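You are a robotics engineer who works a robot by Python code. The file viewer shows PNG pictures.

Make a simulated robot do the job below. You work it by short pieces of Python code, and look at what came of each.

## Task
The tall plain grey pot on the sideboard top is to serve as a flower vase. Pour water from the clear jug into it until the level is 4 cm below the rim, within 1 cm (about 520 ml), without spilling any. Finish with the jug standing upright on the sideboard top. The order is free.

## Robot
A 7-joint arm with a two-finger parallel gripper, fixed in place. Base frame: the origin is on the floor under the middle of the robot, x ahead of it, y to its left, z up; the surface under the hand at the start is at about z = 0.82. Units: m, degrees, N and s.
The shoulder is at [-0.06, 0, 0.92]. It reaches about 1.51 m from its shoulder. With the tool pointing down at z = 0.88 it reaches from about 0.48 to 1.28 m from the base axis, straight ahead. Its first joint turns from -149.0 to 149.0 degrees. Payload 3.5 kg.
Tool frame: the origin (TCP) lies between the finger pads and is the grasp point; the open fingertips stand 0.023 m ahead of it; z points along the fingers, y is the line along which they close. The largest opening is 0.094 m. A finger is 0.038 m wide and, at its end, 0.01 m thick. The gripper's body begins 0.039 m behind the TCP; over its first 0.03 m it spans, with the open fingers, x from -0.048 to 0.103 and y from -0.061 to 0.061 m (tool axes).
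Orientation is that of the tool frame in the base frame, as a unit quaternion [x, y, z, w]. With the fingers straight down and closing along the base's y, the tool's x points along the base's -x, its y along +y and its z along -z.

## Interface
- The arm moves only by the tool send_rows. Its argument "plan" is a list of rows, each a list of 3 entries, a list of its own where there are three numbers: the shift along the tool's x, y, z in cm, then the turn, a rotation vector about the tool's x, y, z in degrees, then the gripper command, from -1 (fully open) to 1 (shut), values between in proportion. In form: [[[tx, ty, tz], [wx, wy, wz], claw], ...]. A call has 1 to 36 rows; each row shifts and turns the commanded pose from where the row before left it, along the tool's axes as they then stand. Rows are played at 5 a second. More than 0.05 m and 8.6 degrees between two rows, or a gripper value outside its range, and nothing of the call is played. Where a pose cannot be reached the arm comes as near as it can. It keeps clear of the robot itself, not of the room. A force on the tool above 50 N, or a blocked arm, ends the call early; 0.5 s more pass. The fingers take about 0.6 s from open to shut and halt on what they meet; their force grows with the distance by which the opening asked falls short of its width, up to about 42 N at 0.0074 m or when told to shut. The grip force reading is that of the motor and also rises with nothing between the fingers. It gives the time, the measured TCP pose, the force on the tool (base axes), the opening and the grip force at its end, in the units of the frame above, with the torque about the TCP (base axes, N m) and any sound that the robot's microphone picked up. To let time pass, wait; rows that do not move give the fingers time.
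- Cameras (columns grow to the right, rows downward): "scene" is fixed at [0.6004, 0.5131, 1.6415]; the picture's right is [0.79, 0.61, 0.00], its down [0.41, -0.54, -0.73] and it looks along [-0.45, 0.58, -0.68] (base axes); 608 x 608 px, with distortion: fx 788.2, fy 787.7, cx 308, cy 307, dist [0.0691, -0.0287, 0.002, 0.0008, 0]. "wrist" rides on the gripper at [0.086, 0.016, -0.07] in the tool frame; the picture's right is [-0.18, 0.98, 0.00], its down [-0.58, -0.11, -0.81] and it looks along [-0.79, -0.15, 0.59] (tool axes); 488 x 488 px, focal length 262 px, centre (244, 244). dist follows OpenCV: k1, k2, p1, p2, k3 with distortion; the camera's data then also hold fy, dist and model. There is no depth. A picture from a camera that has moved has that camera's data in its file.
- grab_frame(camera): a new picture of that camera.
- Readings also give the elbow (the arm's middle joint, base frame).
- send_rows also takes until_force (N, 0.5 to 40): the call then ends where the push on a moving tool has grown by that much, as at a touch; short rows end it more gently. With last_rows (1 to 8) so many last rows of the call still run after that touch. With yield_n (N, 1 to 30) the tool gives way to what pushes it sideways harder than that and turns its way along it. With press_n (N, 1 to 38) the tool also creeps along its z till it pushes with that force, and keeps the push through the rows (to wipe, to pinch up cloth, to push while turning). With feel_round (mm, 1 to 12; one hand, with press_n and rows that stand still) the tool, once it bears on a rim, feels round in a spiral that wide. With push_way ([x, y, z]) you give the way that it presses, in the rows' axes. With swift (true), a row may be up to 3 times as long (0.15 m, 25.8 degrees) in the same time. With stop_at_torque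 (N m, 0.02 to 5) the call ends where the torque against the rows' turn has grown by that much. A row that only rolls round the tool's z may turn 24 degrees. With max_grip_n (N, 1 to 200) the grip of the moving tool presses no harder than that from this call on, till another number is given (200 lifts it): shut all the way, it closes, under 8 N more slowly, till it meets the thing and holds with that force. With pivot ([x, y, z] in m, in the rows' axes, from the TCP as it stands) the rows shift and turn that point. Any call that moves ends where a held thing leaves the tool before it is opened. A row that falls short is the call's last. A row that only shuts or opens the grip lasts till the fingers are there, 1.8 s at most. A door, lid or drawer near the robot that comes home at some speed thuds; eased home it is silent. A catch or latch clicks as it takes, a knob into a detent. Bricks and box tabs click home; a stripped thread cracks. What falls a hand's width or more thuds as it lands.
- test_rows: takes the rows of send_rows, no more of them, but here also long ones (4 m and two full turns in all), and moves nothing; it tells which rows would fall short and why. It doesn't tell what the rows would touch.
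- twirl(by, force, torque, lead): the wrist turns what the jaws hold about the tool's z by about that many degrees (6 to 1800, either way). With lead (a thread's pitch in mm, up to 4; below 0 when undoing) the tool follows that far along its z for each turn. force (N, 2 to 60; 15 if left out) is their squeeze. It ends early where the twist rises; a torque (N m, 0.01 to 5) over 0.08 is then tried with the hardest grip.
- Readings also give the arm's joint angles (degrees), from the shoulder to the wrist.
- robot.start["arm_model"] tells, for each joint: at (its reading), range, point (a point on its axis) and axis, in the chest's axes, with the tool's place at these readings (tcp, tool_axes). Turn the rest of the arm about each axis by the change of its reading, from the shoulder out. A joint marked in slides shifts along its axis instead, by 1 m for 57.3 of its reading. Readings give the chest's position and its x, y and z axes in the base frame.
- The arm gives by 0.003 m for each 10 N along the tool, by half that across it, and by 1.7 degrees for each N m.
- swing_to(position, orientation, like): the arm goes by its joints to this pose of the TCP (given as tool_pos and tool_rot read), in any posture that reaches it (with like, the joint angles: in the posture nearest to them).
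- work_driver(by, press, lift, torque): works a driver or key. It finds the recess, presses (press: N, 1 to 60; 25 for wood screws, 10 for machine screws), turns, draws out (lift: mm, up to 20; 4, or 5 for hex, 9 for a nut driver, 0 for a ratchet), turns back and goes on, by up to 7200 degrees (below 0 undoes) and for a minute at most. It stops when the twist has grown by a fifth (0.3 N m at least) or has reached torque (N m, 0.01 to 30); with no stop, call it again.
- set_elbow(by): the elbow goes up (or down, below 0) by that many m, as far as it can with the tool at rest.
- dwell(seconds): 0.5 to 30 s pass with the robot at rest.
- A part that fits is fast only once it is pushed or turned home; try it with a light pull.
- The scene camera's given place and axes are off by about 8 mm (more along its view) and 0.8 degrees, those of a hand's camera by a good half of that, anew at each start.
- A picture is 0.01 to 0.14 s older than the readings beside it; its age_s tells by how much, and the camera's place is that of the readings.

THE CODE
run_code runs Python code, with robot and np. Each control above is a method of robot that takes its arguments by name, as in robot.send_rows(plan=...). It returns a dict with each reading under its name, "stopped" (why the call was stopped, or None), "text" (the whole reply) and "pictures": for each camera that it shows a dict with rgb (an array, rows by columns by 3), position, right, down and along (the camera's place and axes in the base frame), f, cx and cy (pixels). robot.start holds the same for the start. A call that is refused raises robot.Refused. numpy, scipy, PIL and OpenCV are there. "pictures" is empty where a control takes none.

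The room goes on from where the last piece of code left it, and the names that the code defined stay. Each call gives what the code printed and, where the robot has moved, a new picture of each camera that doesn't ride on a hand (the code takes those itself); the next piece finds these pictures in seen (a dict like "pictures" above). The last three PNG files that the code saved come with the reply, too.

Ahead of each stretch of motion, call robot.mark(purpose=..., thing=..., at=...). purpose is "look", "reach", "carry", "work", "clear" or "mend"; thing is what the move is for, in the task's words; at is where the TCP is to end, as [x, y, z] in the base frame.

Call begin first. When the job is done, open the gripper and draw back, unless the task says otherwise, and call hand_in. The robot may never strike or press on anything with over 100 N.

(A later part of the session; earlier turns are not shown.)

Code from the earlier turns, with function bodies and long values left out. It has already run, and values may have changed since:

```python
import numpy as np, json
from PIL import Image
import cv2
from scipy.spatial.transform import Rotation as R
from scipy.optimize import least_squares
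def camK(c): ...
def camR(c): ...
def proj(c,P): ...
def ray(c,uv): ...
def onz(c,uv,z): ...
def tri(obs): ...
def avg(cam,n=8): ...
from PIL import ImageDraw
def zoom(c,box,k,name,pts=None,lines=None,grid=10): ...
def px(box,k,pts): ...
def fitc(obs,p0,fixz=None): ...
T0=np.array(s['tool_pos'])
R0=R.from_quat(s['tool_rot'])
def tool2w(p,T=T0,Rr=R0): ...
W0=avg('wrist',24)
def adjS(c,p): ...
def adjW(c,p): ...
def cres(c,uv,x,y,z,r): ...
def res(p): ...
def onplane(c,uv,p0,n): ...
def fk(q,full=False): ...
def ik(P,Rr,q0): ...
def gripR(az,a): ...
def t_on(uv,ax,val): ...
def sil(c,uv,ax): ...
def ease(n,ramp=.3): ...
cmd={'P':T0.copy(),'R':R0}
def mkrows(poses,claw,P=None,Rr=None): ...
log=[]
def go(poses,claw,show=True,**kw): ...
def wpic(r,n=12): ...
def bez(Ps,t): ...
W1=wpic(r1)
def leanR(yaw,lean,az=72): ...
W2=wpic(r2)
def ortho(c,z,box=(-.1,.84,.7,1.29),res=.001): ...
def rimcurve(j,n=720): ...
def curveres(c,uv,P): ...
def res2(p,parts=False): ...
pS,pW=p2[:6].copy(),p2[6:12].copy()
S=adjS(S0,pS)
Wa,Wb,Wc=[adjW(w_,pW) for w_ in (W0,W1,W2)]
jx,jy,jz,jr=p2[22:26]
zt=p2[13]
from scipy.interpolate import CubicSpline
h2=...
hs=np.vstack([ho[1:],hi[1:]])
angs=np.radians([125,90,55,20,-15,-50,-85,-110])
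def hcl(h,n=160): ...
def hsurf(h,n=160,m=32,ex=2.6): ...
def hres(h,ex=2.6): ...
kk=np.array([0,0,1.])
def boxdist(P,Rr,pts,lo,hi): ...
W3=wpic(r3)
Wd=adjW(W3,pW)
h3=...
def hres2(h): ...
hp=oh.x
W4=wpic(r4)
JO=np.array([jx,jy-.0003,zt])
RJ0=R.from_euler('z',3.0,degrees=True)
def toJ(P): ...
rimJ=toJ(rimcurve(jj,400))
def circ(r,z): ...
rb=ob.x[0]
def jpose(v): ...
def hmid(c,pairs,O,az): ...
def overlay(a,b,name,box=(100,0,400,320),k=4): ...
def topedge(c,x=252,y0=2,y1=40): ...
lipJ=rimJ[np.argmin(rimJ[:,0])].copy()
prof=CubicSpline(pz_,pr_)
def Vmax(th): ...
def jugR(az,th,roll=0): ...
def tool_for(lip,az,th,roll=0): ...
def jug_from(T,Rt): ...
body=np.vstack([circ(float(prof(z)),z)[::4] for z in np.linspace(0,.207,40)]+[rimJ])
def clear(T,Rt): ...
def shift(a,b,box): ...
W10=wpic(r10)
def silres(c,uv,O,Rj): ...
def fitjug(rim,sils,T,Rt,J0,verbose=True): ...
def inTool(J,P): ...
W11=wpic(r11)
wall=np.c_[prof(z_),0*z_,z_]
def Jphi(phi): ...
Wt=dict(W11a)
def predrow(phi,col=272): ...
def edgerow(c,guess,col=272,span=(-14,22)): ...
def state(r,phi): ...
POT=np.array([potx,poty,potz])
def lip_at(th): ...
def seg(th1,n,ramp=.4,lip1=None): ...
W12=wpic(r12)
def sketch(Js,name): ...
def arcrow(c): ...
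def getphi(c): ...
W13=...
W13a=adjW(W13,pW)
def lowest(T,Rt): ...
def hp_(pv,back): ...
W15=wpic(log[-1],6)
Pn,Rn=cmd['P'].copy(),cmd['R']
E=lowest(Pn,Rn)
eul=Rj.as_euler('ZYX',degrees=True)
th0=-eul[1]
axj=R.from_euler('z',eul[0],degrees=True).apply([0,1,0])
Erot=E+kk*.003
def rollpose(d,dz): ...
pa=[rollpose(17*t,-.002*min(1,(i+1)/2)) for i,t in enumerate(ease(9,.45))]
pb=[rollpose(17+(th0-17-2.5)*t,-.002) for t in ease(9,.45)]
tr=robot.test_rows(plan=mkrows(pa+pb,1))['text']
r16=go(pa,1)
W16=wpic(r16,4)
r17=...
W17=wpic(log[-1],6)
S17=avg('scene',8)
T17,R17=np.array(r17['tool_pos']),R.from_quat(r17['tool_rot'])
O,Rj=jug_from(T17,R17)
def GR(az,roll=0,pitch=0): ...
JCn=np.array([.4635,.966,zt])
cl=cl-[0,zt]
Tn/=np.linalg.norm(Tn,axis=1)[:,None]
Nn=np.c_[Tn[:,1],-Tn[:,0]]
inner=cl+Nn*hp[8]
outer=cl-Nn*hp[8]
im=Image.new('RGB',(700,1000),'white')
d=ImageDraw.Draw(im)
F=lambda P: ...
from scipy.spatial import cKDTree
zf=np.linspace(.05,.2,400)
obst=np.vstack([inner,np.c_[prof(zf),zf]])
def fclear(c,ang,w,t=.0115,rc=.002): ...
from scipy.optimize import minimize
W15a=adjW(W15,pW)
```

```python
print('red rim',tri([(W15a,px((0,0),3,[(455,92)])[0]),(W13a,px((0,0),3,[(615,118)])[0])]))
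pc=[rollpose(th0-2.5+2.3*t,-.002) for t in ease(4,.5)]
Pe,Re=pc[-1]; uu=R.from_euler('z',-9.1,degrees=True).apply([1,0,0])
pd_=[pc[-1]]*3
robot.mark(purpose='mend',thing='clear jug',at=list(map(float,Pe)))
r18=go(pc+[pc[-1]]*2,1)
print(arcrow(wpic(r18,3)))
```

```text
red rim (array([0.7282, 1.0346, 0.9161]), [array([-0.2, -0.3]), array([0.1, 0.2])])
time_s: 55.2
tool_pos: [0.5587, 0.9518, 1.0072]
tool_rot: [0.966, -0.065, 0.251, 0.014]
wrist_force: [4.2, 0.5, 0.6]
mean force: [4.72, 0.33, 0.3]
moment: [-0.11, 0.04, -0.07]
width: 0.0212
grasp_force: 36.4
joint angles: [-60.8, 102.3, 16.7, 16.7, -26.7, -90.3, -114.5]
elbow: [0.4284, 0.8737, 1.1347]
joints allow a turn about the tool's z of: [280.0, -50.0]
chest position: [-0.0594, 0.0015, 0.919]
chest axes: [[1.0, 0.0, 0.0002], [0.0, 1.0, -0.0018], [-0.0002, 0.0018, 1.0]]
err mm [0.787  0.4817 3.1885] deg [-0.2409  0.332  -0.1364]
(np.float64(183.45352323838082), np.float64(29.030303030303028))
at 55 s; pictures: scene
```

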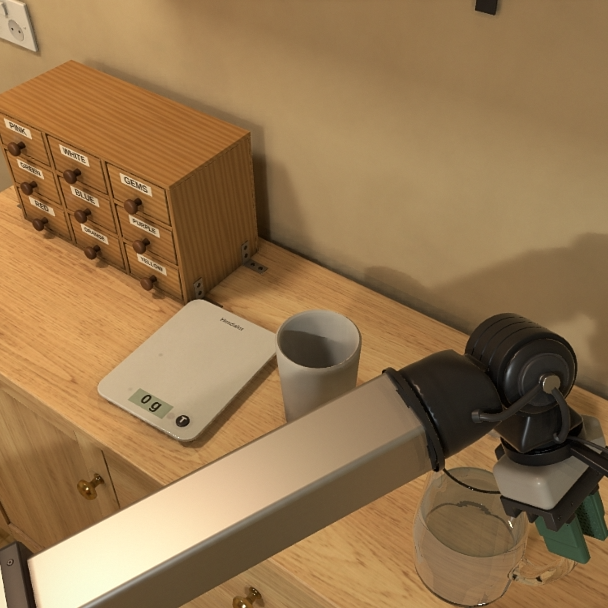

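```python
T18,R18=np.array(r18['tool_pos']),R.from_quat(r18['tool_rot']); q18=np.array(r18['joint angles'])
cmd['P'],cmd['R']=T18-[0,0,.001],R18
AZ=-9.1; uu=R.from_euler('z',AZ,degrees=True).apply([1,0,0]); vv=np.cross(kk,uu); JCn=np.array([.464,.966,zt]); RJn=R.from_euler('z',AZ,degrees=True)
RG=GR(AZ,3); PG=JCn+uu*.073+kk*.139; Ppre=PG-vv*.062
Hs=RJ0.inv().apply(hsurf(hp,60,16).reshape(-1,3)-[jx,jy,zt])
jugpts=np.vstack([body,Hs[np.hypot(Hs[:,0],Hs[:,1])>.046]])
def handclear(P,Rr,g,O,Rj,q=None):
    pts=O+Rj.apply(jugpts); w_=(1-g)/2*.047
    o=[min(boxdist(P,Rr,pts,[-.019,w_,-.037],[.019,w_+.013,.023]),boxdist(P,Rr,pts,[-.019,-w_-.013,-.037],[.019,-w_,.023])),
       min(boxdist(P,Rr,pts,[-.022,-.046,-.11],[.022,.046,-.037]),boxdist(P,Rr,pts,[-.048,-.018,-.08],[0,.018,-.048]),boxdist(P,Rr,pts,[.0,-.01,-.12],[.105,.04,-.052]))]
    Wp=P+Rr.apply([0,0,-.172]); sh=np.array([-.06,0,.92]); d_=(Wp-sh); t=np.clip((pts-sh)@d_/(d_@d_),0,1)
    o.append(np.linalg.norm(pts-sh-t[:,None]*d_,axis=1).min()-.075); o.append(Wp[2]-.075-zt); o.append((P+Rr.apply([.105,.02,-.07]))[0])
    return o
def pose_from_wrist(P,w,q):
    def f(v): return (fk([v[0],v[1],v[2],v[2],*w])[0]-P)*100
    v=least_squares(f,q[:3]).x; q=np.array([v[0],v[1],v[2],v[2],*w]); return fk(q)[1],q
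qG=ik(Ppre,RG,[-60,92,15,15,-100,30,10]); print(qG)
P1=cmd['P']+uu*.02+kk*.045
dR0=R18*pose_from_wrist(cmd['P'],q18[4:],q18)[0].inv()
poses=[(cmd['P'].copy(),R18)]*2; claw=[.3,.1]; q=q18.copy(); qs=[]
for t in ease(28,.22):
    P=bez([cmd['P'],cmd['P']+uu*.02+kk*.13,cmd['P']+uu*.07+kk*.06-vv*.07,Ppre-vv*.05+kk*.03+uu*.02,Ppre],t)
    s_=np.clip((t-.06)/.9,0,1); s_=.75*s_+.25*s_*s_*(3-2*s_)
    Rr,q=pose_from_wrist(P,q18[4:]+(qG[4:]-q18[4:])*s_,q); Rr=R.from_rotvec(dR0.as_rotvec()*(1-s_))*Rr
    poses.append((P,Rr)); claw.append(.1 if t<.45 else min(1,.1+.9*(t-.45)/.3)); qs.append(q)
rows=mkrows(poses,claw); print(max(np.linalg.norm(r[1]) for r in rows),max(np.linalg.norm(r[0]) for r in rows))
print(np.round(np.array([handclear(*p_,g,JCn,RJn) for p_,g in zip(poses,claw)]).T,3)); print(np.round(np.array(qs)[:,[0,1,2,4,5,6]].T,0))
print(robot.test_rows(plan=rows)['text'])
print(robot.test_rows(plan=rows+[[[0,0,0],[0,0,-20],1]]*4)['text']); print(robot.test_rows(plan=rows+[[[0,0,0],[0,0,20],1]]*4)['text'])
```

```text
[-52.3784  92.6823  10.736   10.736  -94.9218  28.6243   2.5979]
7.712397687293149 1.380894051794262
[[0.006 0.01  0.01  0.01  0.011 0.013 0.021 0.031 0.039 0.046 0.052 0.055 0.057 0.058 0.058 0.057 0.054 0.05  0.047 0.044 0.043 0.044 0.045 0.044
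  0.036 0.028 0.022 0.018 0.015 0.015]
 [0.001 0.001 0.002 0.005 0.012 0.021 0.027 0.032 0.033 0.033 0.032 0.031 0.03  0.03  0.031 0.033 0.035 0.038 0.045 0.053 0.061 0.068 0.07  0.071
  0.071 0.067 0.063 0.059 0.056 0.056]
 [0.037 0.037 0.038 0.042 0.051 0.062 0.071 0.076 0.077 0.073 0.066 0.057 0.049 0.045 0.045 0.051 0.061 0.074 0.088 0.102 0.114 0.121 0.126 0.129
  0.13  0.128 0.125 0.121 0.119 0.118]
 [0.258 0.258 0.259 0.264 0.273 0.285 0.291 0.293 0.29  0.282 0.27  0.255 0.237 0.218 0.198 0.178 0.159 0.141 0.124 0.11  0.098 0.088 0.081 0.075
  0.071 0.069 0.068 0.065 0.064 0.064]
 [0.613 0.613 0.613 0.614 0.615 0.616 0.61  0.602 0.594 0.586 0.58  0.575 0.571 0.57  0.571 0.574 0.579 0.584 0.591 0.597 0.603 0.608 0.612 0.616
  0.619 0.621 0.621 0.62  0.62  0.62 ]]
[[ -61.  -61.  -61.  -61.  -61.  -61.  -61.  -61.  -61.  -60.  -60.  -60.  -59.  -59.  -58.  -57.  -56.  -56.  -55.  -54.  -53.  -53.  -52.  -52.
   -52.  -52.  -52.  -52.]
 [ 102.  102.  103.  104.  104.  104.  104.  104.  104.  103.  102.  101.  100.   99.   98.   97.   96.   96.   95.   94.   94.   93.   93.   93.
    93.   93.   93.   93.]
 [  17.   17.   17.   17.   17.   16.   16.   15.   15.   14.   13.   13.   12.   12.   11.   11.   11.   10.   10.   10.   10.   10.   10.   10.
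    11.   11.   11.   11.]
 [ -27.  -27.  -27.  -27.  -29.  -32.  -35.  -38.  -42.  -45.  -49.  -52.  -56.  -60.  -64.  -68.  -71.  -75.  -78.  -82.  -85.  -88.  -91.  -94.
   -95.  -95.  -95.  -95.]
 [ -90.  -90.  -90.  -90.  -86.  -81.  -76.  -70.  -64.  -58.  -52.  -45.  -39.  -32.  -26.  -19.  -13.   -6.   -0.    6.   12.   17.   22.   26.
    29.   29.   29.   29.]
 [-114. -114. -114. -114. -110. -105. -100.  -95.  -89.  -83.  -77.  -70.  -64.  -57.  -51.  -44.  -38.  -32.  -26.  -20.  -14.   -9.   -4.    0.
     3.    3.    3.    3.]]
every row is in reach
every row is in reach
every row is in reach
at 55 s; pictures: scene
```

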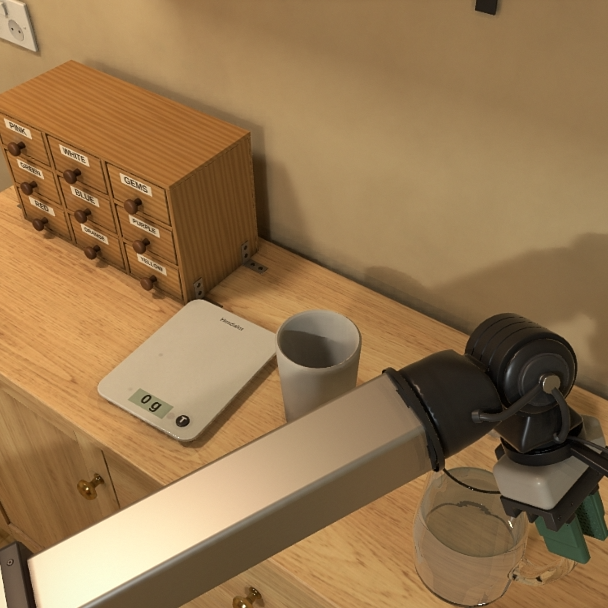

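```python
robot.mark(purpose='mend',thing='clear jug',at=list(map(float,Ppre)))
r19=go(poses,claw)
W19=wpic(r19,16); S19=avg('scene',8); W19a=adjW(W19,pW)
zoom(W19,(0,0,488,330),3,'a.png',grid=20)
zoom(W19,(0,0,488,330),3,'b.png',grid=20,lines=[proj(W19a,JCn+RJn.apply(x)) for x in (rimJ,circ(rb,.002),np.c_[inner[20:185,0],np.zeros(165),inner[20:185,1]],np.c_[outer[20:185,0],np.zeros(165),outer[20:185,1]],wall)])
zoom(S19,(380,370,608,608),5,'c.png',lines=[proj(S,JCn+RJn.apply(x)) for x in (rimJ,circ(rb,.002))])
```

```text
time_s: 63.6
tool_pos: [0.5252, 0.8909, 0.961]
tool_rot: [-0.704, 0.035, -0.078, 0.705]
wrist_force: [0.3, -0.2, 0.5]
moment: [0.04, -0.01, 0.04]
width: 0.0001
grasp_force: 32.4
joint angles: [-52.2, 92.6, 10.7, 10.7, -93.8, 28.8, 1.2]
elbow: [0.4377, 0.6402, 0.9562]
joints allow a turn about the tool's z of: [170.0, -170.0]
chest position: [-0.0595, 0.0011, 0.919]
chest axes: [[1.0, 0.0, 0.0004], [0.0, 1.0, -0.0015], [-0.0004, 0.0015, 1.0]]
err mm [-1.0754 -2.3348 -1.6491] deg [ 0.2805 -0.5183 -0.0611]
at 64 s; pictures: scene, a.png, b.png, c.png
```

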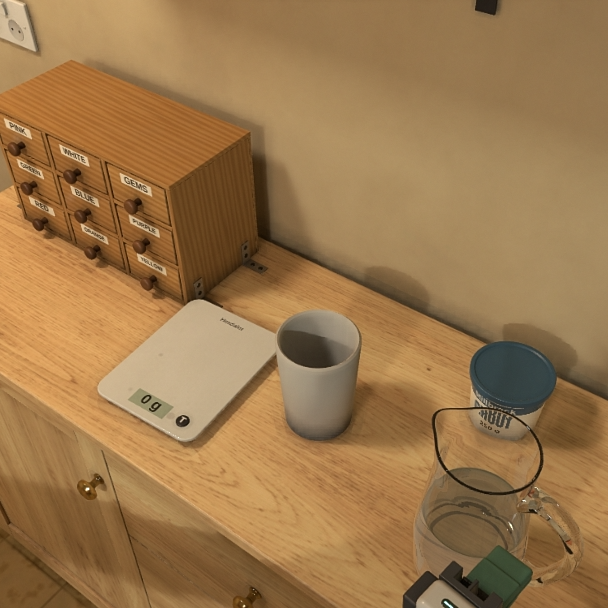

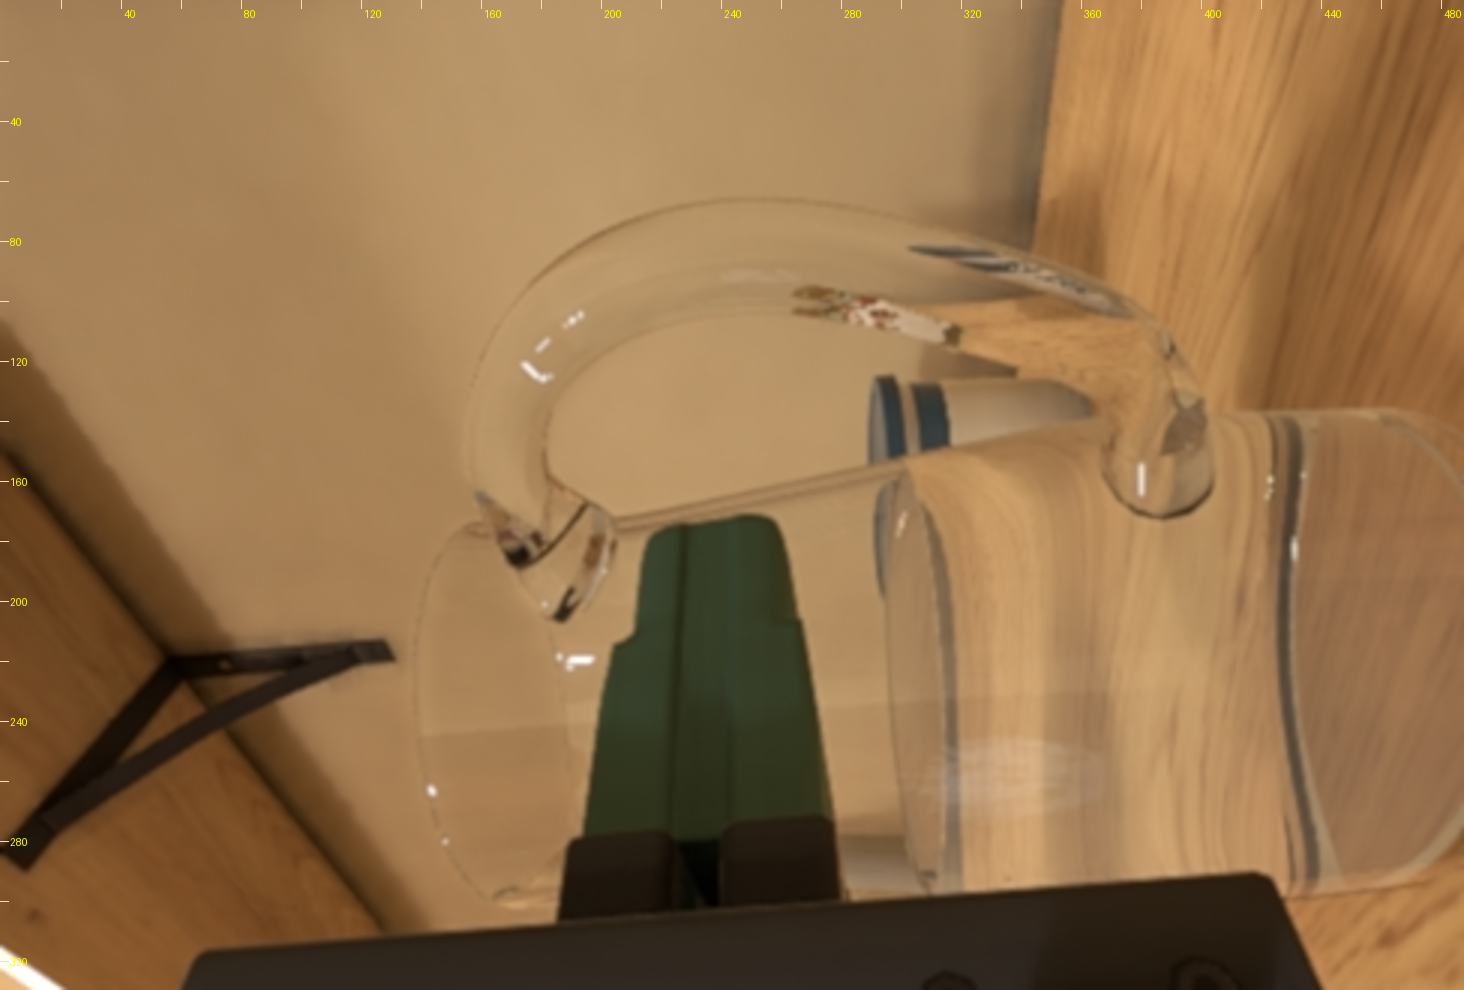

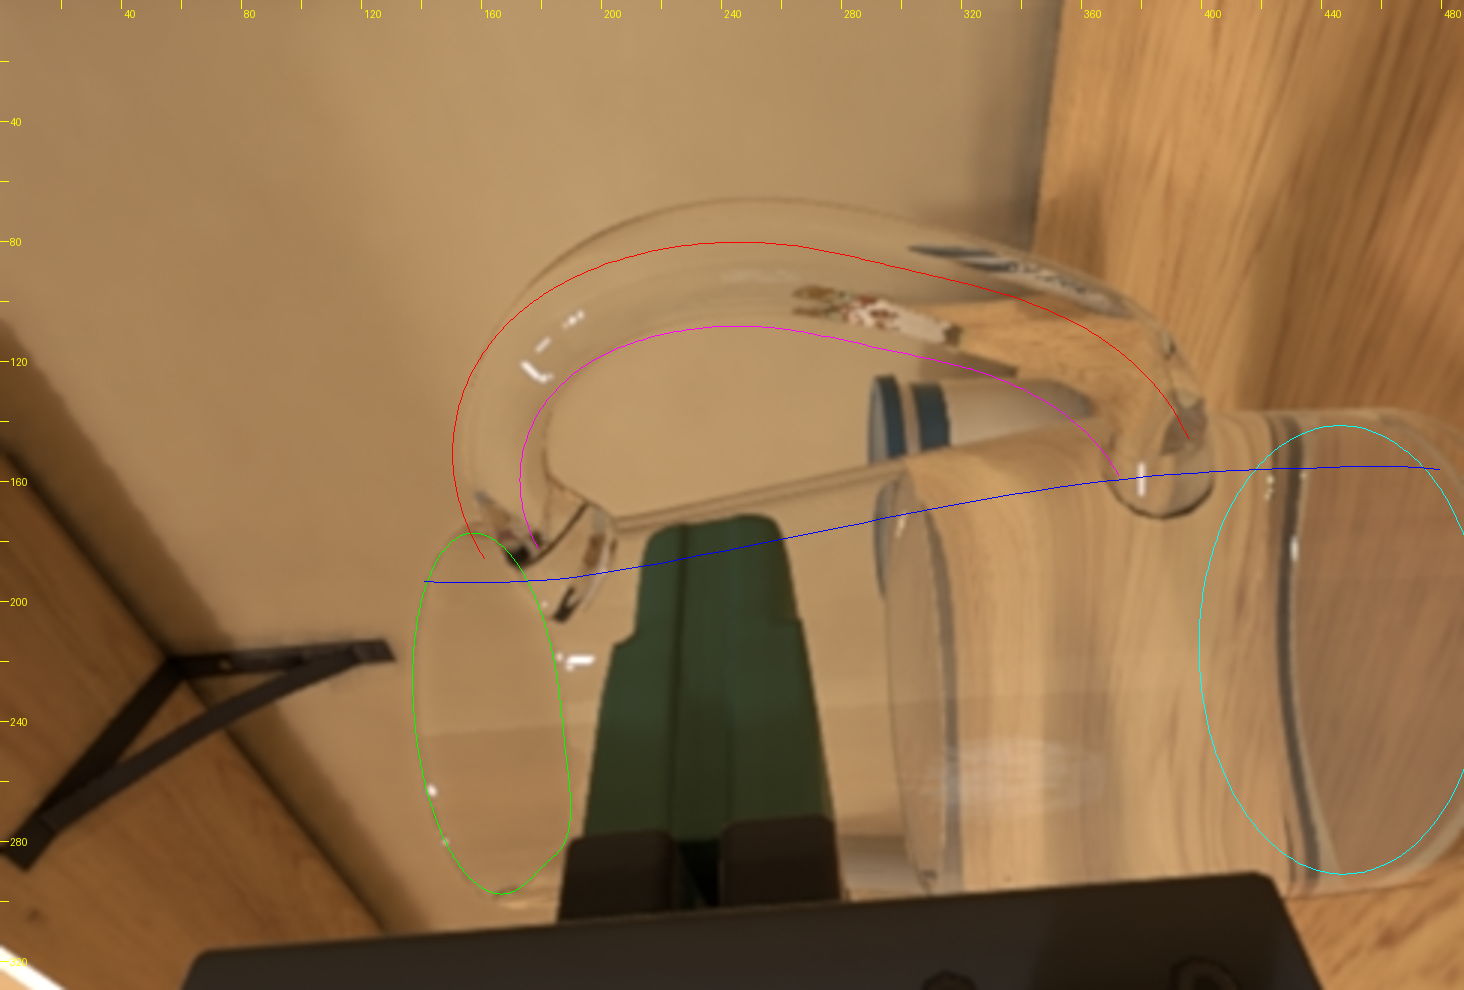

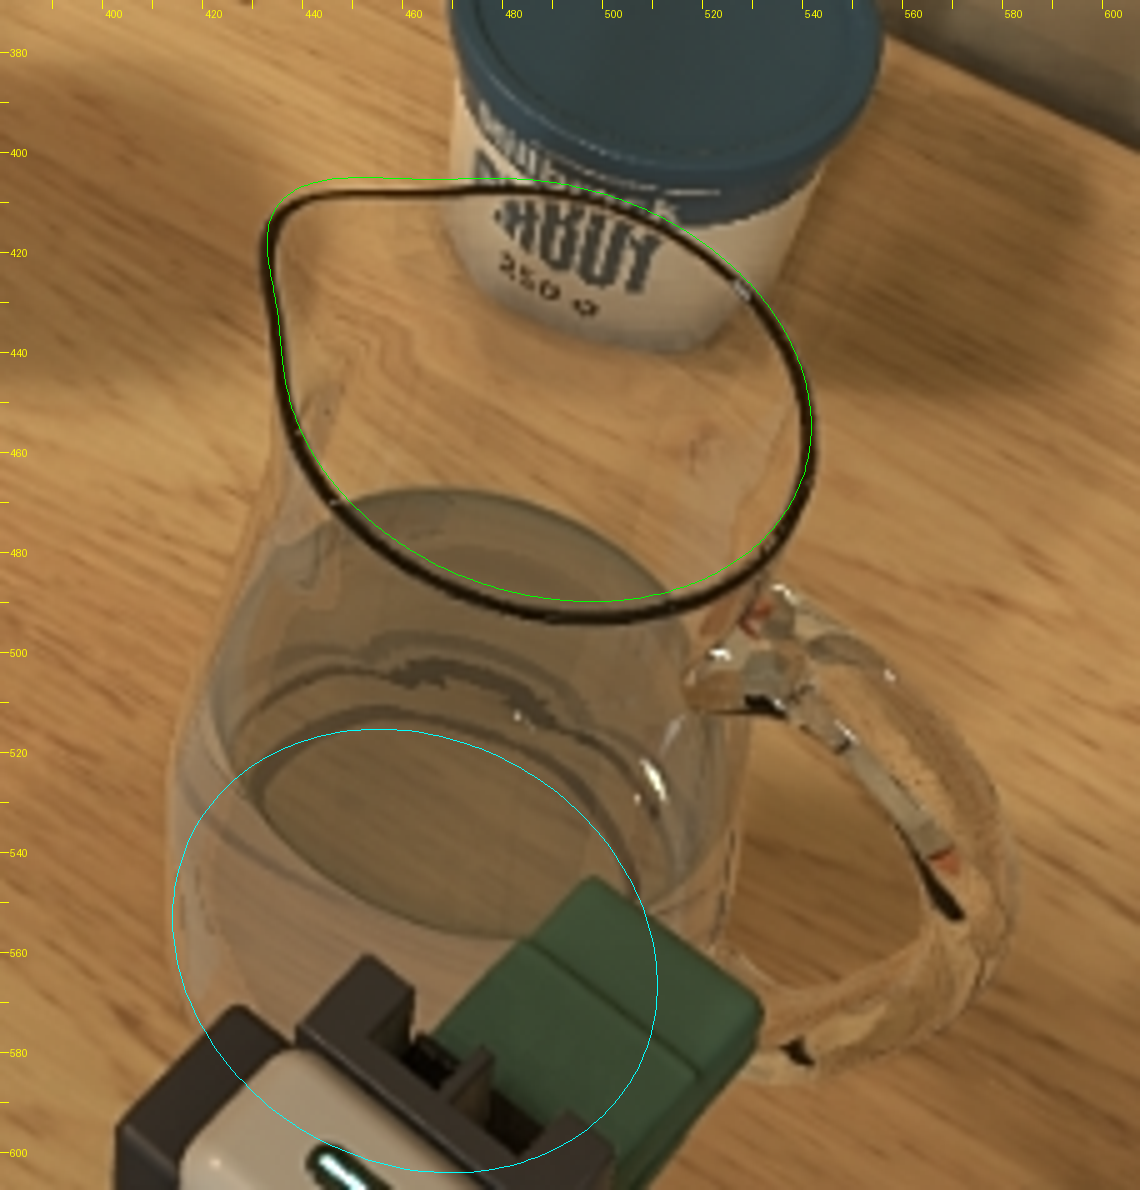

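```python
def enh(c,s=6,k=3):
    c=dict(c); g=c['rgb'].astype(float); c['rgb']=np.clip((g-cv2.GaussianBlur(g,(0,0),s))*k+g*.7+30,0,255).astype(np.uint8); return c
W19=wpic(r19,40); W19a=adjW(W19,pW)
zoom(enh(W19),(130,50,290,220),8,'a.png')
zoom(enh(W19),(270,50,440,200),8,'b.png')
zoom(enh(S19),(500,470,600,600),9,'c.png')
```

```text
at 64 s; pictures: a.png, b.png, c.png
```

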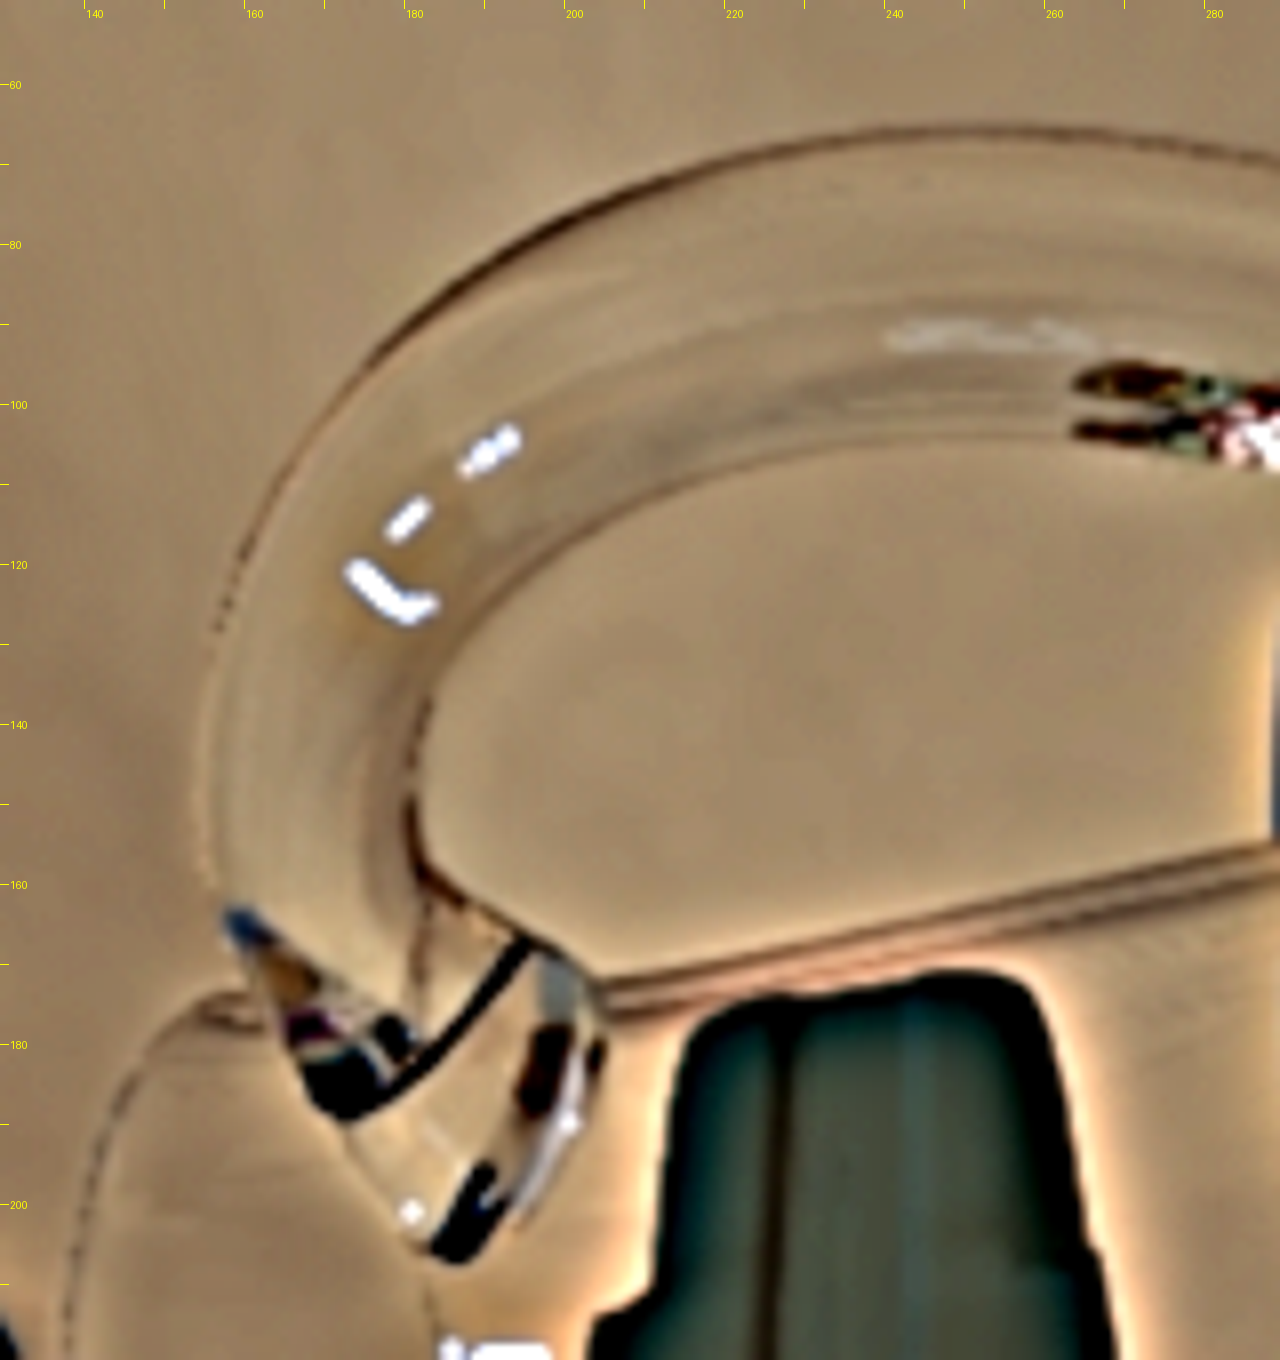

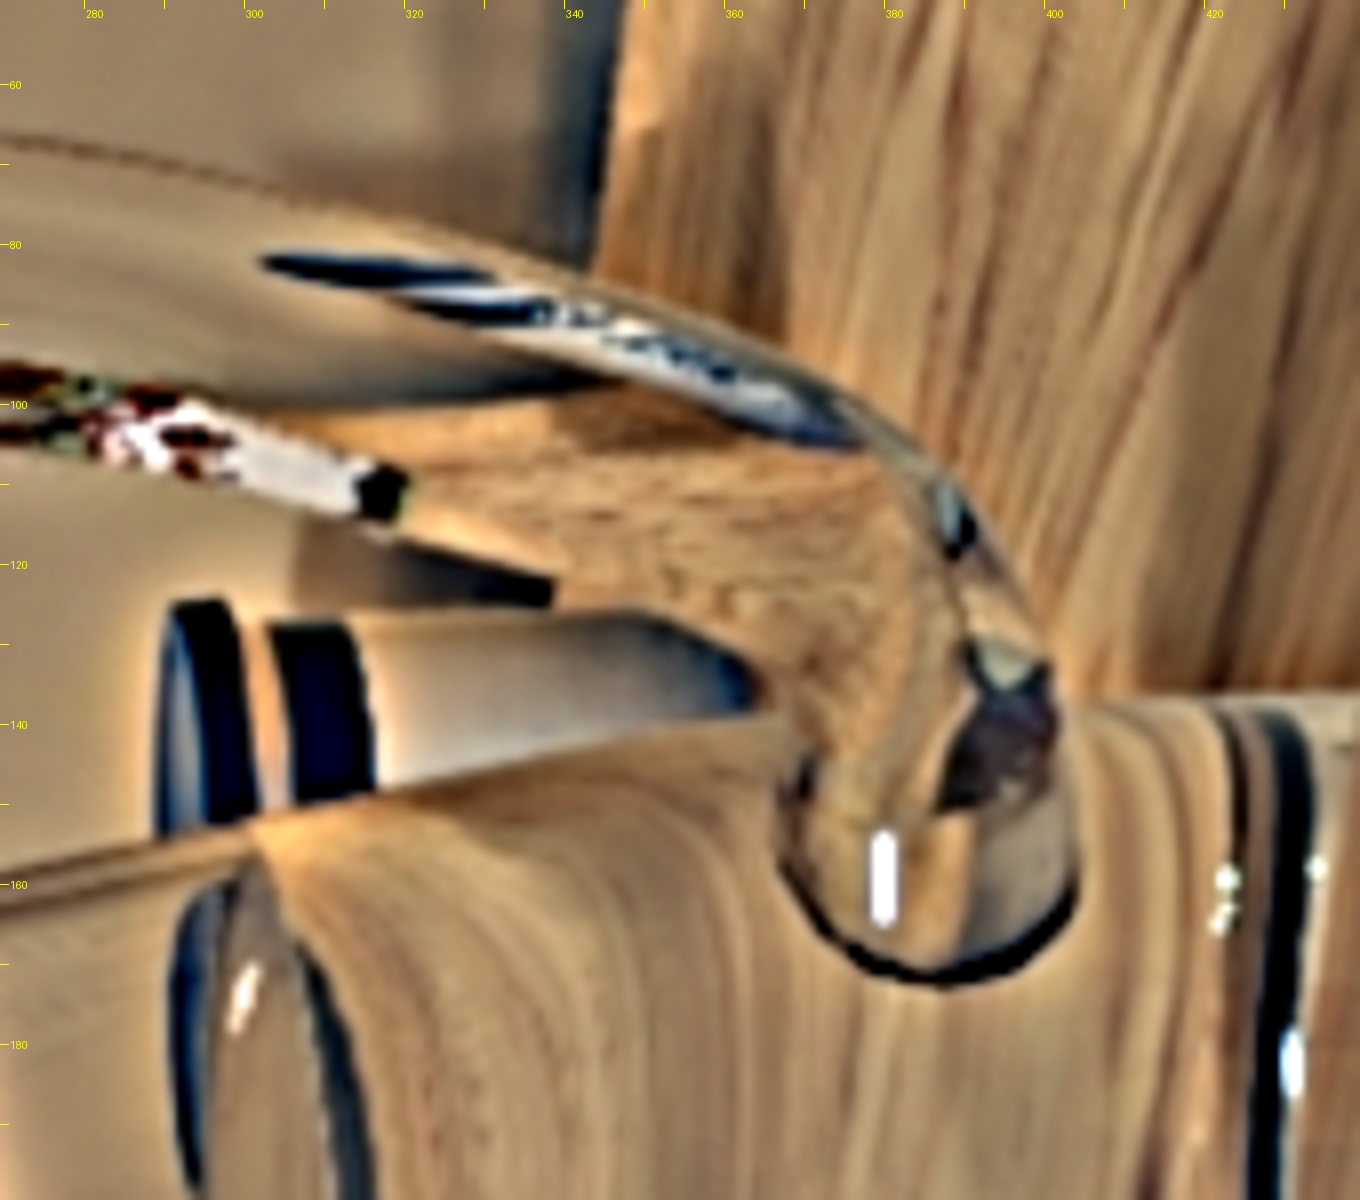

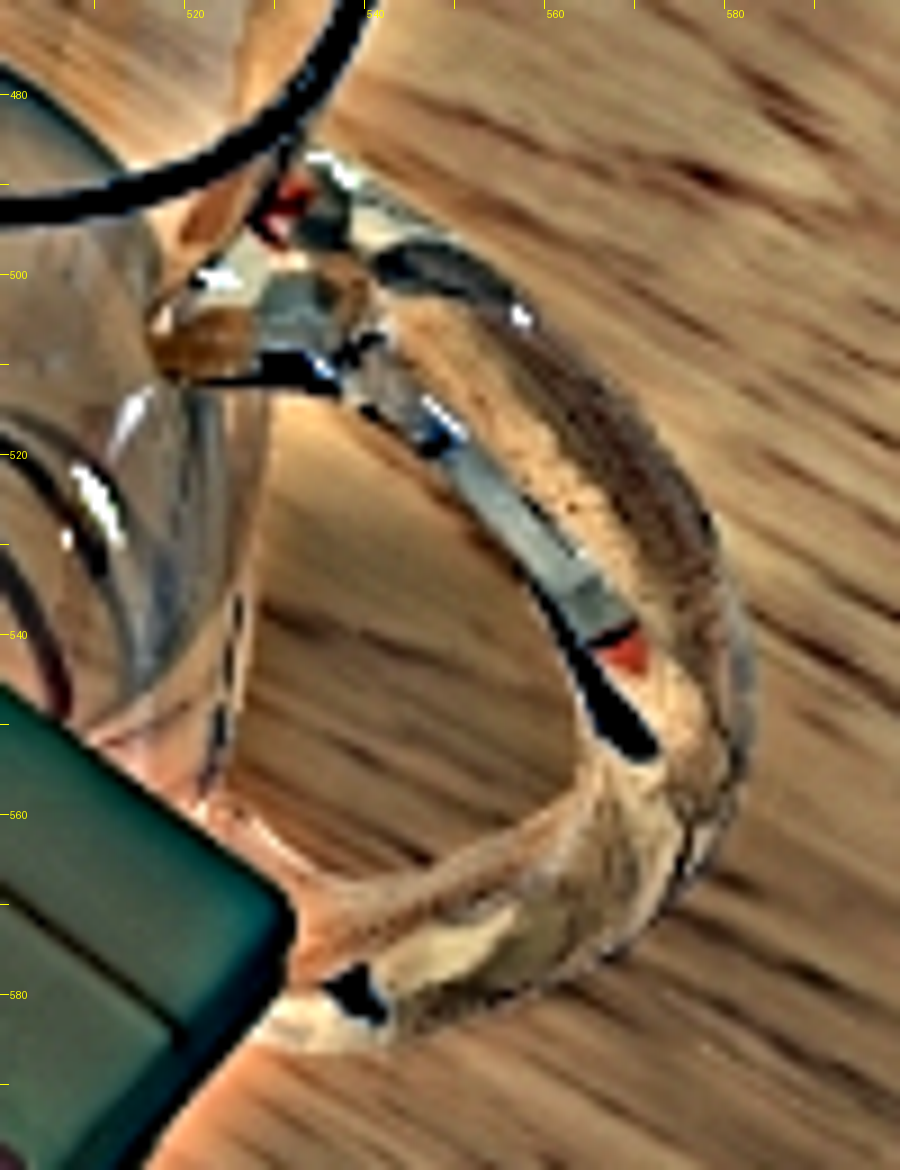

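```python
A=(130,50);B=(270,50);C=(500,470)
h19=np.vstack([px(A,8,[(198,830),(205,700),(235,570),(300,445),(380,345),(500,255),(650,182),(800,141),(970,125),(1130,135),(1270,156),(418,800),(432,705),(480,620),(560,548),(660,492),(800,452),(960,438),(1100,445),(1250,466)]),
  px(B,8,[(150,158),(300,190),(450,228),(600,275),(750,343),(860,405),(950,482),(1020,590),(200,480),(380,530),(540,577),(660,617),(740,665)])])
hs19=px(C,9,[(430,218),(520,290),(620,385),(700,490),(745,600),(760,710),(740,820),(680,905),(590,975),(480,1025),(360,1052),(360,415),(440,480),(520,580),(565,680),(575,780),(480,838),(380,878)])
body19=np.vstack([px(A,8,[(620,979),(800,950),(1000,905),(1200,858)]),px(B,8,[(200,832),(400,785),(600,735),(740,713),(1120,695),(1300,692)]),px((0,0),3,[(1330,893),(1400,878),(1450,840),(1400,410)])])
rim19=px((380,370),5,[(480,191),(400,194),(330,196),(290,210),(268,250),(273,320),(285,420),(330,495),(420,573),(510,609),(590,620),(680,606),(760,563),(800,500),(810,430),(785,340),(720,268),(640,213),(560,192)])
rim19w=np.vstack([px(A,8,[(68,1330),(90,1190),(135,1075),(200,1008)]),px((0,0),3,[(420,730),(431,790),(446,841),(485,893)])])
sil19s=px((380,370),5,[(240,545),(205,650),(175,740),(165,820),(170,920),(748,730),(740,830)])
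T19,R19=np.array(r19['tool_pos']),R.from_quat(r19['tool_rot'])
def f(v):
    O=np.array([v[0],v[1],zt]); Rj=R.from_euler('z',v[2]); Ow=O+v[3:6]
    return np.r_[curveres(S,rim19,O+Rj.apply(rimJ))/.4,silres(S,sil19s,O,Rj)/1,curveres(W19a,rim19w,Ow+Rj.apply(rimJ))/.7,silres(W19a,body19,Ow,Rj)/.7,v[3:6]/.002]
o=least_squares(f,[.464,.964,np.radians(-9),0,0,0],x_scale=.01); print(o.x[:2],np.degrees(o.x[2]),o.x[3:],np.round(o.fun,1)); Os=np.array([*o.x[:2],zt]); Ow=Os+o.x[3:]; az19=o.x[2]
# handle shape in the jug frame, from all views
angs2=np.radians([125,95,65,35,5,-25,-55,-85,-110]); c02=np.array([.066,.955-zt])
def hcl2(h,n=300):
    a=np.linspace(angs2[0],angs2[-1],n); r=CubicSpline(angs2[::-1],h[:9][::-1])(a); return c02+np.c_[r*np.cos(a),r*np.sin(a)]
def hres3(h):
    cl=hcl2(h); o=[]; ex=h[11]
    for c,uv,O,az,sg in ((Wc,h2,JO,h[12],.001),(S,hs,JO,h[12],.001),(Wd,h3,JO,h[12],.0005),(W19a,h19,Ow,h[13],.0004),(S,hs19,Os,h[13],.001)):
        Rj=R.from_euler('z',az); o_=Rj.inv().apply(c['position']-O)
        for v in Rj.inv().apply(ray(c,uv)):
            ys=np.linspace(-.014,.014,113); P=o_+((ys-o_[1])/v[1])[:,None]*v
            if abs(v[1])<.35:
                P=o_+np.linspace(.08,.22,400)[:,None]*v; ys=P[:,1]
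            d=cKDTree(cl).query(P[:,[0,2]])[0]; o.append((((d/h[9])**ex+(abs(ys)/h[10])**ex).min()**(1/ex)-1)*.008/sg)
    return np.r_[o,np.diff(h[:9],2)/.015,(h[11]-2.5)/.5,(h[12]-np.radians(3))/np.radians(.7),(h[13]-az19)/np.radians(.7)]
h0=np.r_[CubicSpline(angs[::-1],hp[:8][::-1])(angs2),.0064,.0105,2.6,np.radians(3),az19]
oh=least_squares(hres3,h0,x_scale=np.r_[[.01]*11,5,.1,.1],diff_step=2e-3,loss='soft_l1',max_nfev=25); hq=oh.x; print(hq,np.degrees(hq[12:])); print(np.round(oh.fun,1))
print(hcl2(hq,16).T)
```

```text
[0.4657 0.963 ] -8.100638345094668 [ 0.0016 -0.0001 -0.0029] [-0.6  0.2  0.6  1.   1.5 -0.7 -2.9 -0.2 -0.7 -0.6 -1.  -0.5 -1.2  0.8  1.3 -0.9 -0.3 -3.6 -2.5  0.2 -0.9 -0.1 -0.1 -0.9 -0.3 -0.   0.2 -0.  -0.1
  0.6 -0.9 -0.8  0.6  1.1  1.2 -0.1 -0.5 -0.8 -1.2 -1.   0.7  0.9 -0.1 -0.2  1.   0.8 -1.8  2.2  0.8 -0.1 -1.5]
[ 0.0658  0.0533  0.0483  0.0428  0.038   0.0381  0.0466  0.0697  0.0854  0.0071  0.0112  2.2424  0.0487 -0.1219] [ 2.7924 -6.9817]
[ 0.7  1.3  1.   0.7 -0.   0.3  0.   8.1  7.8  8.9 12.6 17.2 20.1 -1.3 -1.4 -2.2  5.4  9.1  1.2  1.5  1.4  1.3  1.  -0.2 -0.1 -0.  -1.2 -1.5 -2.5
 -0.8 -2.7 -2.3 -2.  -0.5 -0.5  0.  -0.6 -1.2 -1.1 -0.3 -0.5 -0.5 -0.7 -0.8 -1.4  1.2 -0.1 -0.6 -0.5 -0.9 -1.3 -1.4  0.1 -0.1  0.2 -0.2 -0.2 -0.9
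 -0.7 -0.2  0.  -0.4 -0.2  1.1  0.2 -0.2 -0.  -0.4 -0.5 -0.4 -0.1 -0.4 -0.4  0.3  0.6  0.3 -0.4  0.4  0.8 -0.7 -0.6  0.1  0.8 -0.2 -0.1 -0.8 -0.6
 -0.2 -0.  -0.4 -0.5  0.2 -0.1 -0.2 -0.5 -0.8  0.3 -0.3 -0.1  0.6  0.6  0.9  0.3  0.5 -0.   0.1  0.3  0.6  1.  -0.5 -0.5 -0.3  1.6]
[[0.0283 0.0469 0.0626 0.0764 0.0882 0.0969 0.102  0.1039 0.1036 0.1021 0.0991 0.0951 0.0895 0.0787 0.0602 0.0368]
 [0.1853 0.1858 0.1842 0.1805 0.1738 0.1641 0.153  0.1417 0.1311 0.121  0.1109 0.0998 0.0853 0.0682 0.0546 0.0511]]
at 64 s; pictures: none, as the robot has not moved
```

```python
cl=hcl2(hq); Tn=np.gradient(cl,axis=0); Tn/=np.linalg.norm(Tn,axis=1)[:,None]; Nn=np.c_[Tn[:,1],-Tn[:,0]]
inner=cl+Nn*hq[9]; outer=cl-Nn*hq[9]; obst=np.vstack([inner,np.c_[prof(zf),zf]])
im=Image.new('RGB',(700,1000),'white'); d=ImageDraw.Draw(im); F=lambda P:[((p_[0]-.03)*6500,(.2-p_[1])*6500) for p_ in P]
d.line(F(inner),fill='red',width=2); d.line(F(outer),fill='orange',width=2); d.line(F(wall[:,[0,2]]),fill='blue',width=2)
for w in (0,.01,.02,.025,.03,.035,.04):
    o=minimize(lambda v:-fclear(v[:2],v[2]*10,w,.0115,.003),[.072,.139,0.008],method='Nelder-Mead',options=dict(xatol=1e-5,fatol=1e-6)); print(w,o.x[:2],np.degrees(o.x[2]*10),-o.fun)
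    if w in (0,.035):
        a_=o.x[2]*10; Rm=np.array([[np.cos(a_),np.sin(a_)],[-np.sin(a_),np.cos(a_)]])
        for sg in (-1,1): d.line(F(o.x[:2]+np.array([[-.019,sg*w/2],[.019,sg*w/2],[.019,sg*(w/2+.0115)],[-.019,sg*(w/2+.0115)],[-.019,sg*w/2]])@Rm),fill='green',width=2)
im.save('b.png')
L=[tool2w(np.array(x),T19,R19) for x in ([[.019,-.01,.023],[.019,.01,.023],[.019,.0125,.003],[.019,.0125,-.025],[.019,-.0125,-.025],[.019,-.0125,.003],[.019,-.01,.023]],[[.019,0,.023],[.019,0,-.025]])]
zoom(W19,(170,150,300,310),8,'a.png',lines=[proj(W19a,l) for l in L])
L=[tool2w(np.array([[-.019,-.01,.023],[.019,-.01,.023],[.019,-.0125,.003],[-.019,-.0125,.003],[-.019,-.01,.023]]),T19,R19)]
zoom(S19,(450,530,550,608),10,'c.png',lines=[proj(S,l) for l in L])
```

```text
0 [0.0734 0.1401] 4.6585591104541155 0.0036438297649732786
0.01 [0.073  0.1392] 4.7191262564208145 0.002884259053149327
0.02 [0.0723 0.1382] 4.819927281625811 0.001867423901200484
0.025 [0.0712 0.1385] 7.242926282966659 0.00156266738309276
0.03 [0.0707 0.1379] 7.252880434079974 0.000897247104465627
0.035 [0.0708 0.1366] 5.060594795727984 -0.00011099483272147045
0.04 [0.0694 0.1365] 7.122554276914452 -0.0005599921619686295
at 64 s; pictures: b.png, a.png, c.png
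```

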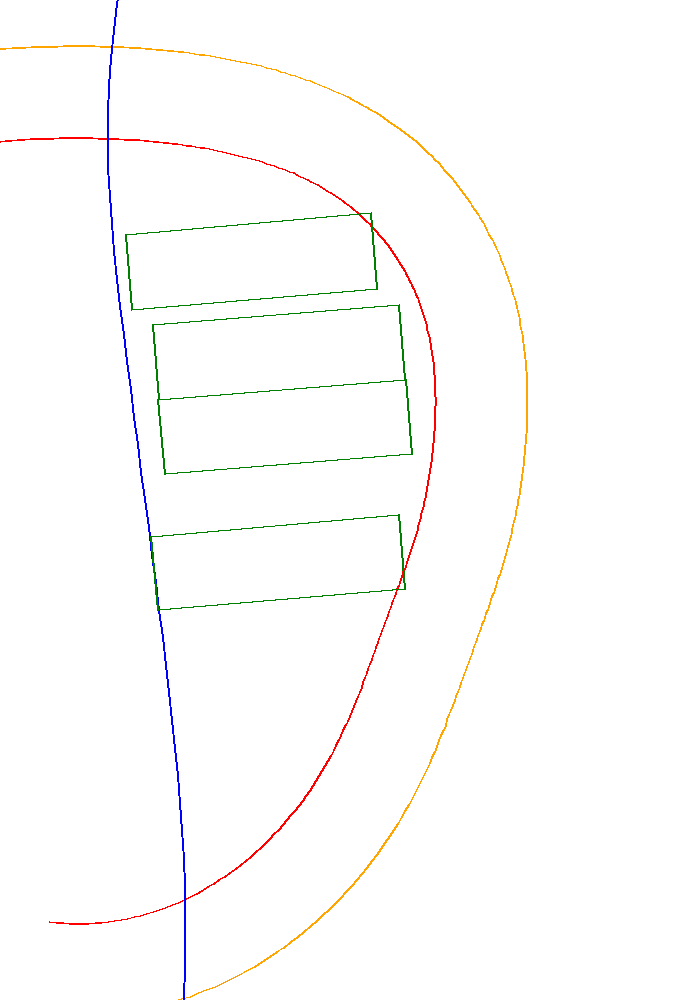

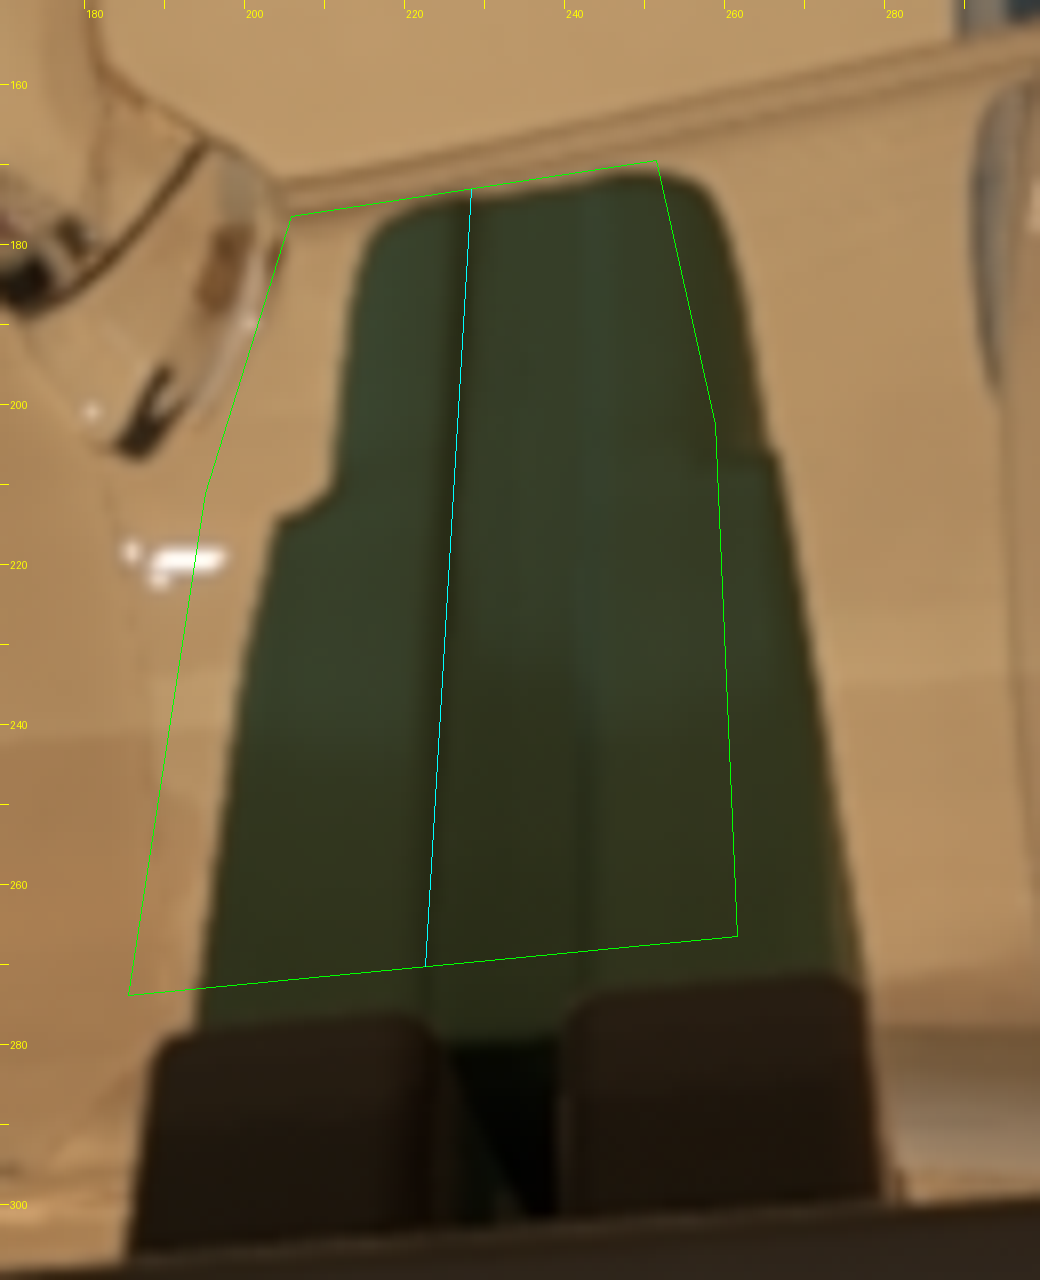

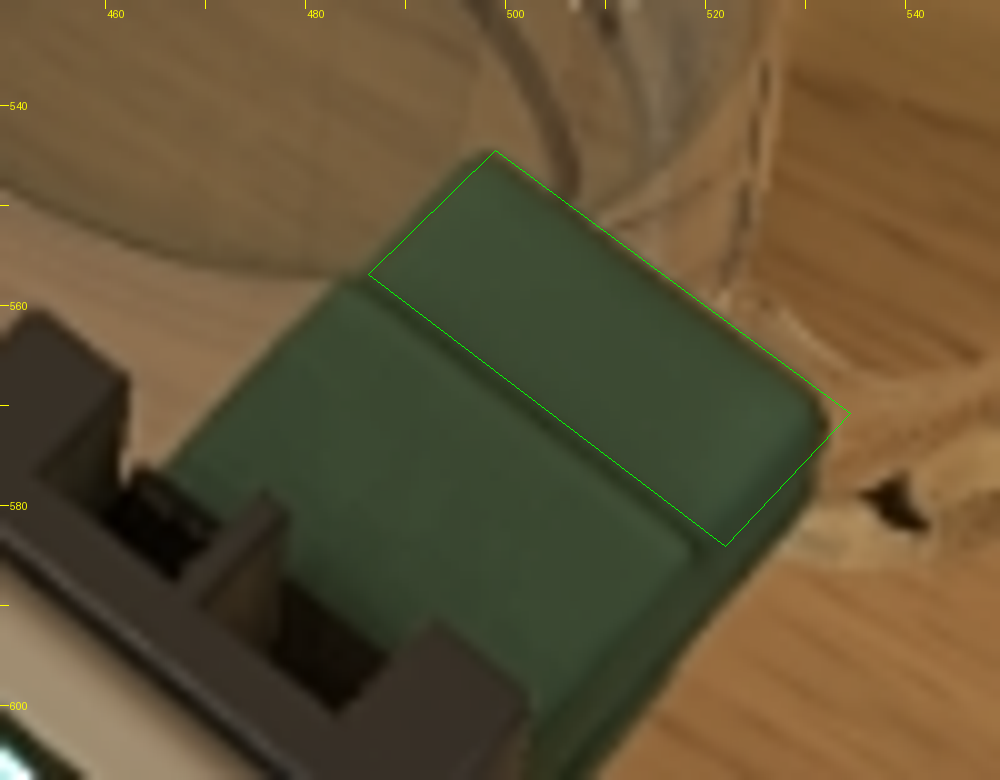

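```python
def fy(uv,x=.0185,z=.023):
    v=ray(Wt,uv)[0]; o_=Wt['position']
    a=o_+v*(x-o_[0])/v[0]; return np.round(a[1:],4)
for nm,w,l,r_ in (('W0',.094,(131.7,188.2),(355.2,154.3)),('W3',.0541,px((100,0),4,[(297,734)])[0],px((100,0),4,[(818,654)])[0]),('W6',.0403,px((100,0),4,[(356,724)])[0],px((100,0),4,[(750,664)])[0]),('W12',.0216,px((130,70),5,[(401,540)])[0],px((130,70),5,[(671,497)])[0]),('W19',0,px((170,150),8,[(525,193)])[0],px((170,150),8,[(525,193)])[0])):
    print(nm,w,fy(l),fy(r_))
print(Wt['position'],Wt['right'],Wt['along'])
print(R19.inv().apply(W19a['position']-T19),R19.inv().apply(W19a['right']),R19.inv().apply(W19a['along']))
print(R0.inv().apply(Wa['position']-T0),R0.inv().apply(Wa['right']),R0.inv().apply(Wa['along']))
for c in (W0,W1,W2,W3,W4,W10,W11,W12,W19): print(c['R'].inv().apply(c['position']-c['T']),c['R'].inv().apply(c['along']))
```

```text
W0 0.094 [-0.0456  0.0224] [0.0501 0.0222]
W3 0.0541 [-0.0255  0.0216] [0.0302 0.0216]
W6 0.0403 [-0.0187  0.0218] [0.0235 0.0217]
W12 0.0216 [-0.0092  0.0216] [0.0139 0.0218]
W19 0 [0.0019 0.0216] [0.0019 0.0216]
[ 0.0877  0.0191 -0.0672] [-0.1872  0.9823  0.0029] [-0.7917 -0.1526  0.5915]
[ 0.0886  0.0203 -0.0678] [-0.1879  0.9822  0.0025] [-0.7903 -0.1527  0.5933]
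[ 0.0873  0.0165 -0.0665] [-0.1868  0.9824  0.0006] [-0.7903 -0.1507  0.5938]
[ 0.0864  0.0146 -0.0689] [-0.7929 -0.1467  0.5914]
[ 0.086   0.0151 -0.0678] [-0.793  -0.149   0.5908]
[ 0.0853  0.016  -0.0691] [-0.792  -0.1496  0.5919]
[ 0.0864  0.0168 -0.0687] [-0.7932 -0.1465  0.5911]
[ 0.0874  0.0179 -0.0693] [-0.7912 -0.1519  0.5923]
[ 0.086   0.018  -0.0693] [-0.795  -0.1497  0.5879]
[ 0.0868  0.0172 -0.0697] [-0.7943 -0.1486  0.5891]
[ 0.0872  0.0171 -0.0708] [-0.7923 -0.1488  0.5917]
[ 0.0877  0.0184 -0.0703] [-0.7929 -0.1487  0.5908]
at 64 s; pictures: none, as the robot has not moved
```

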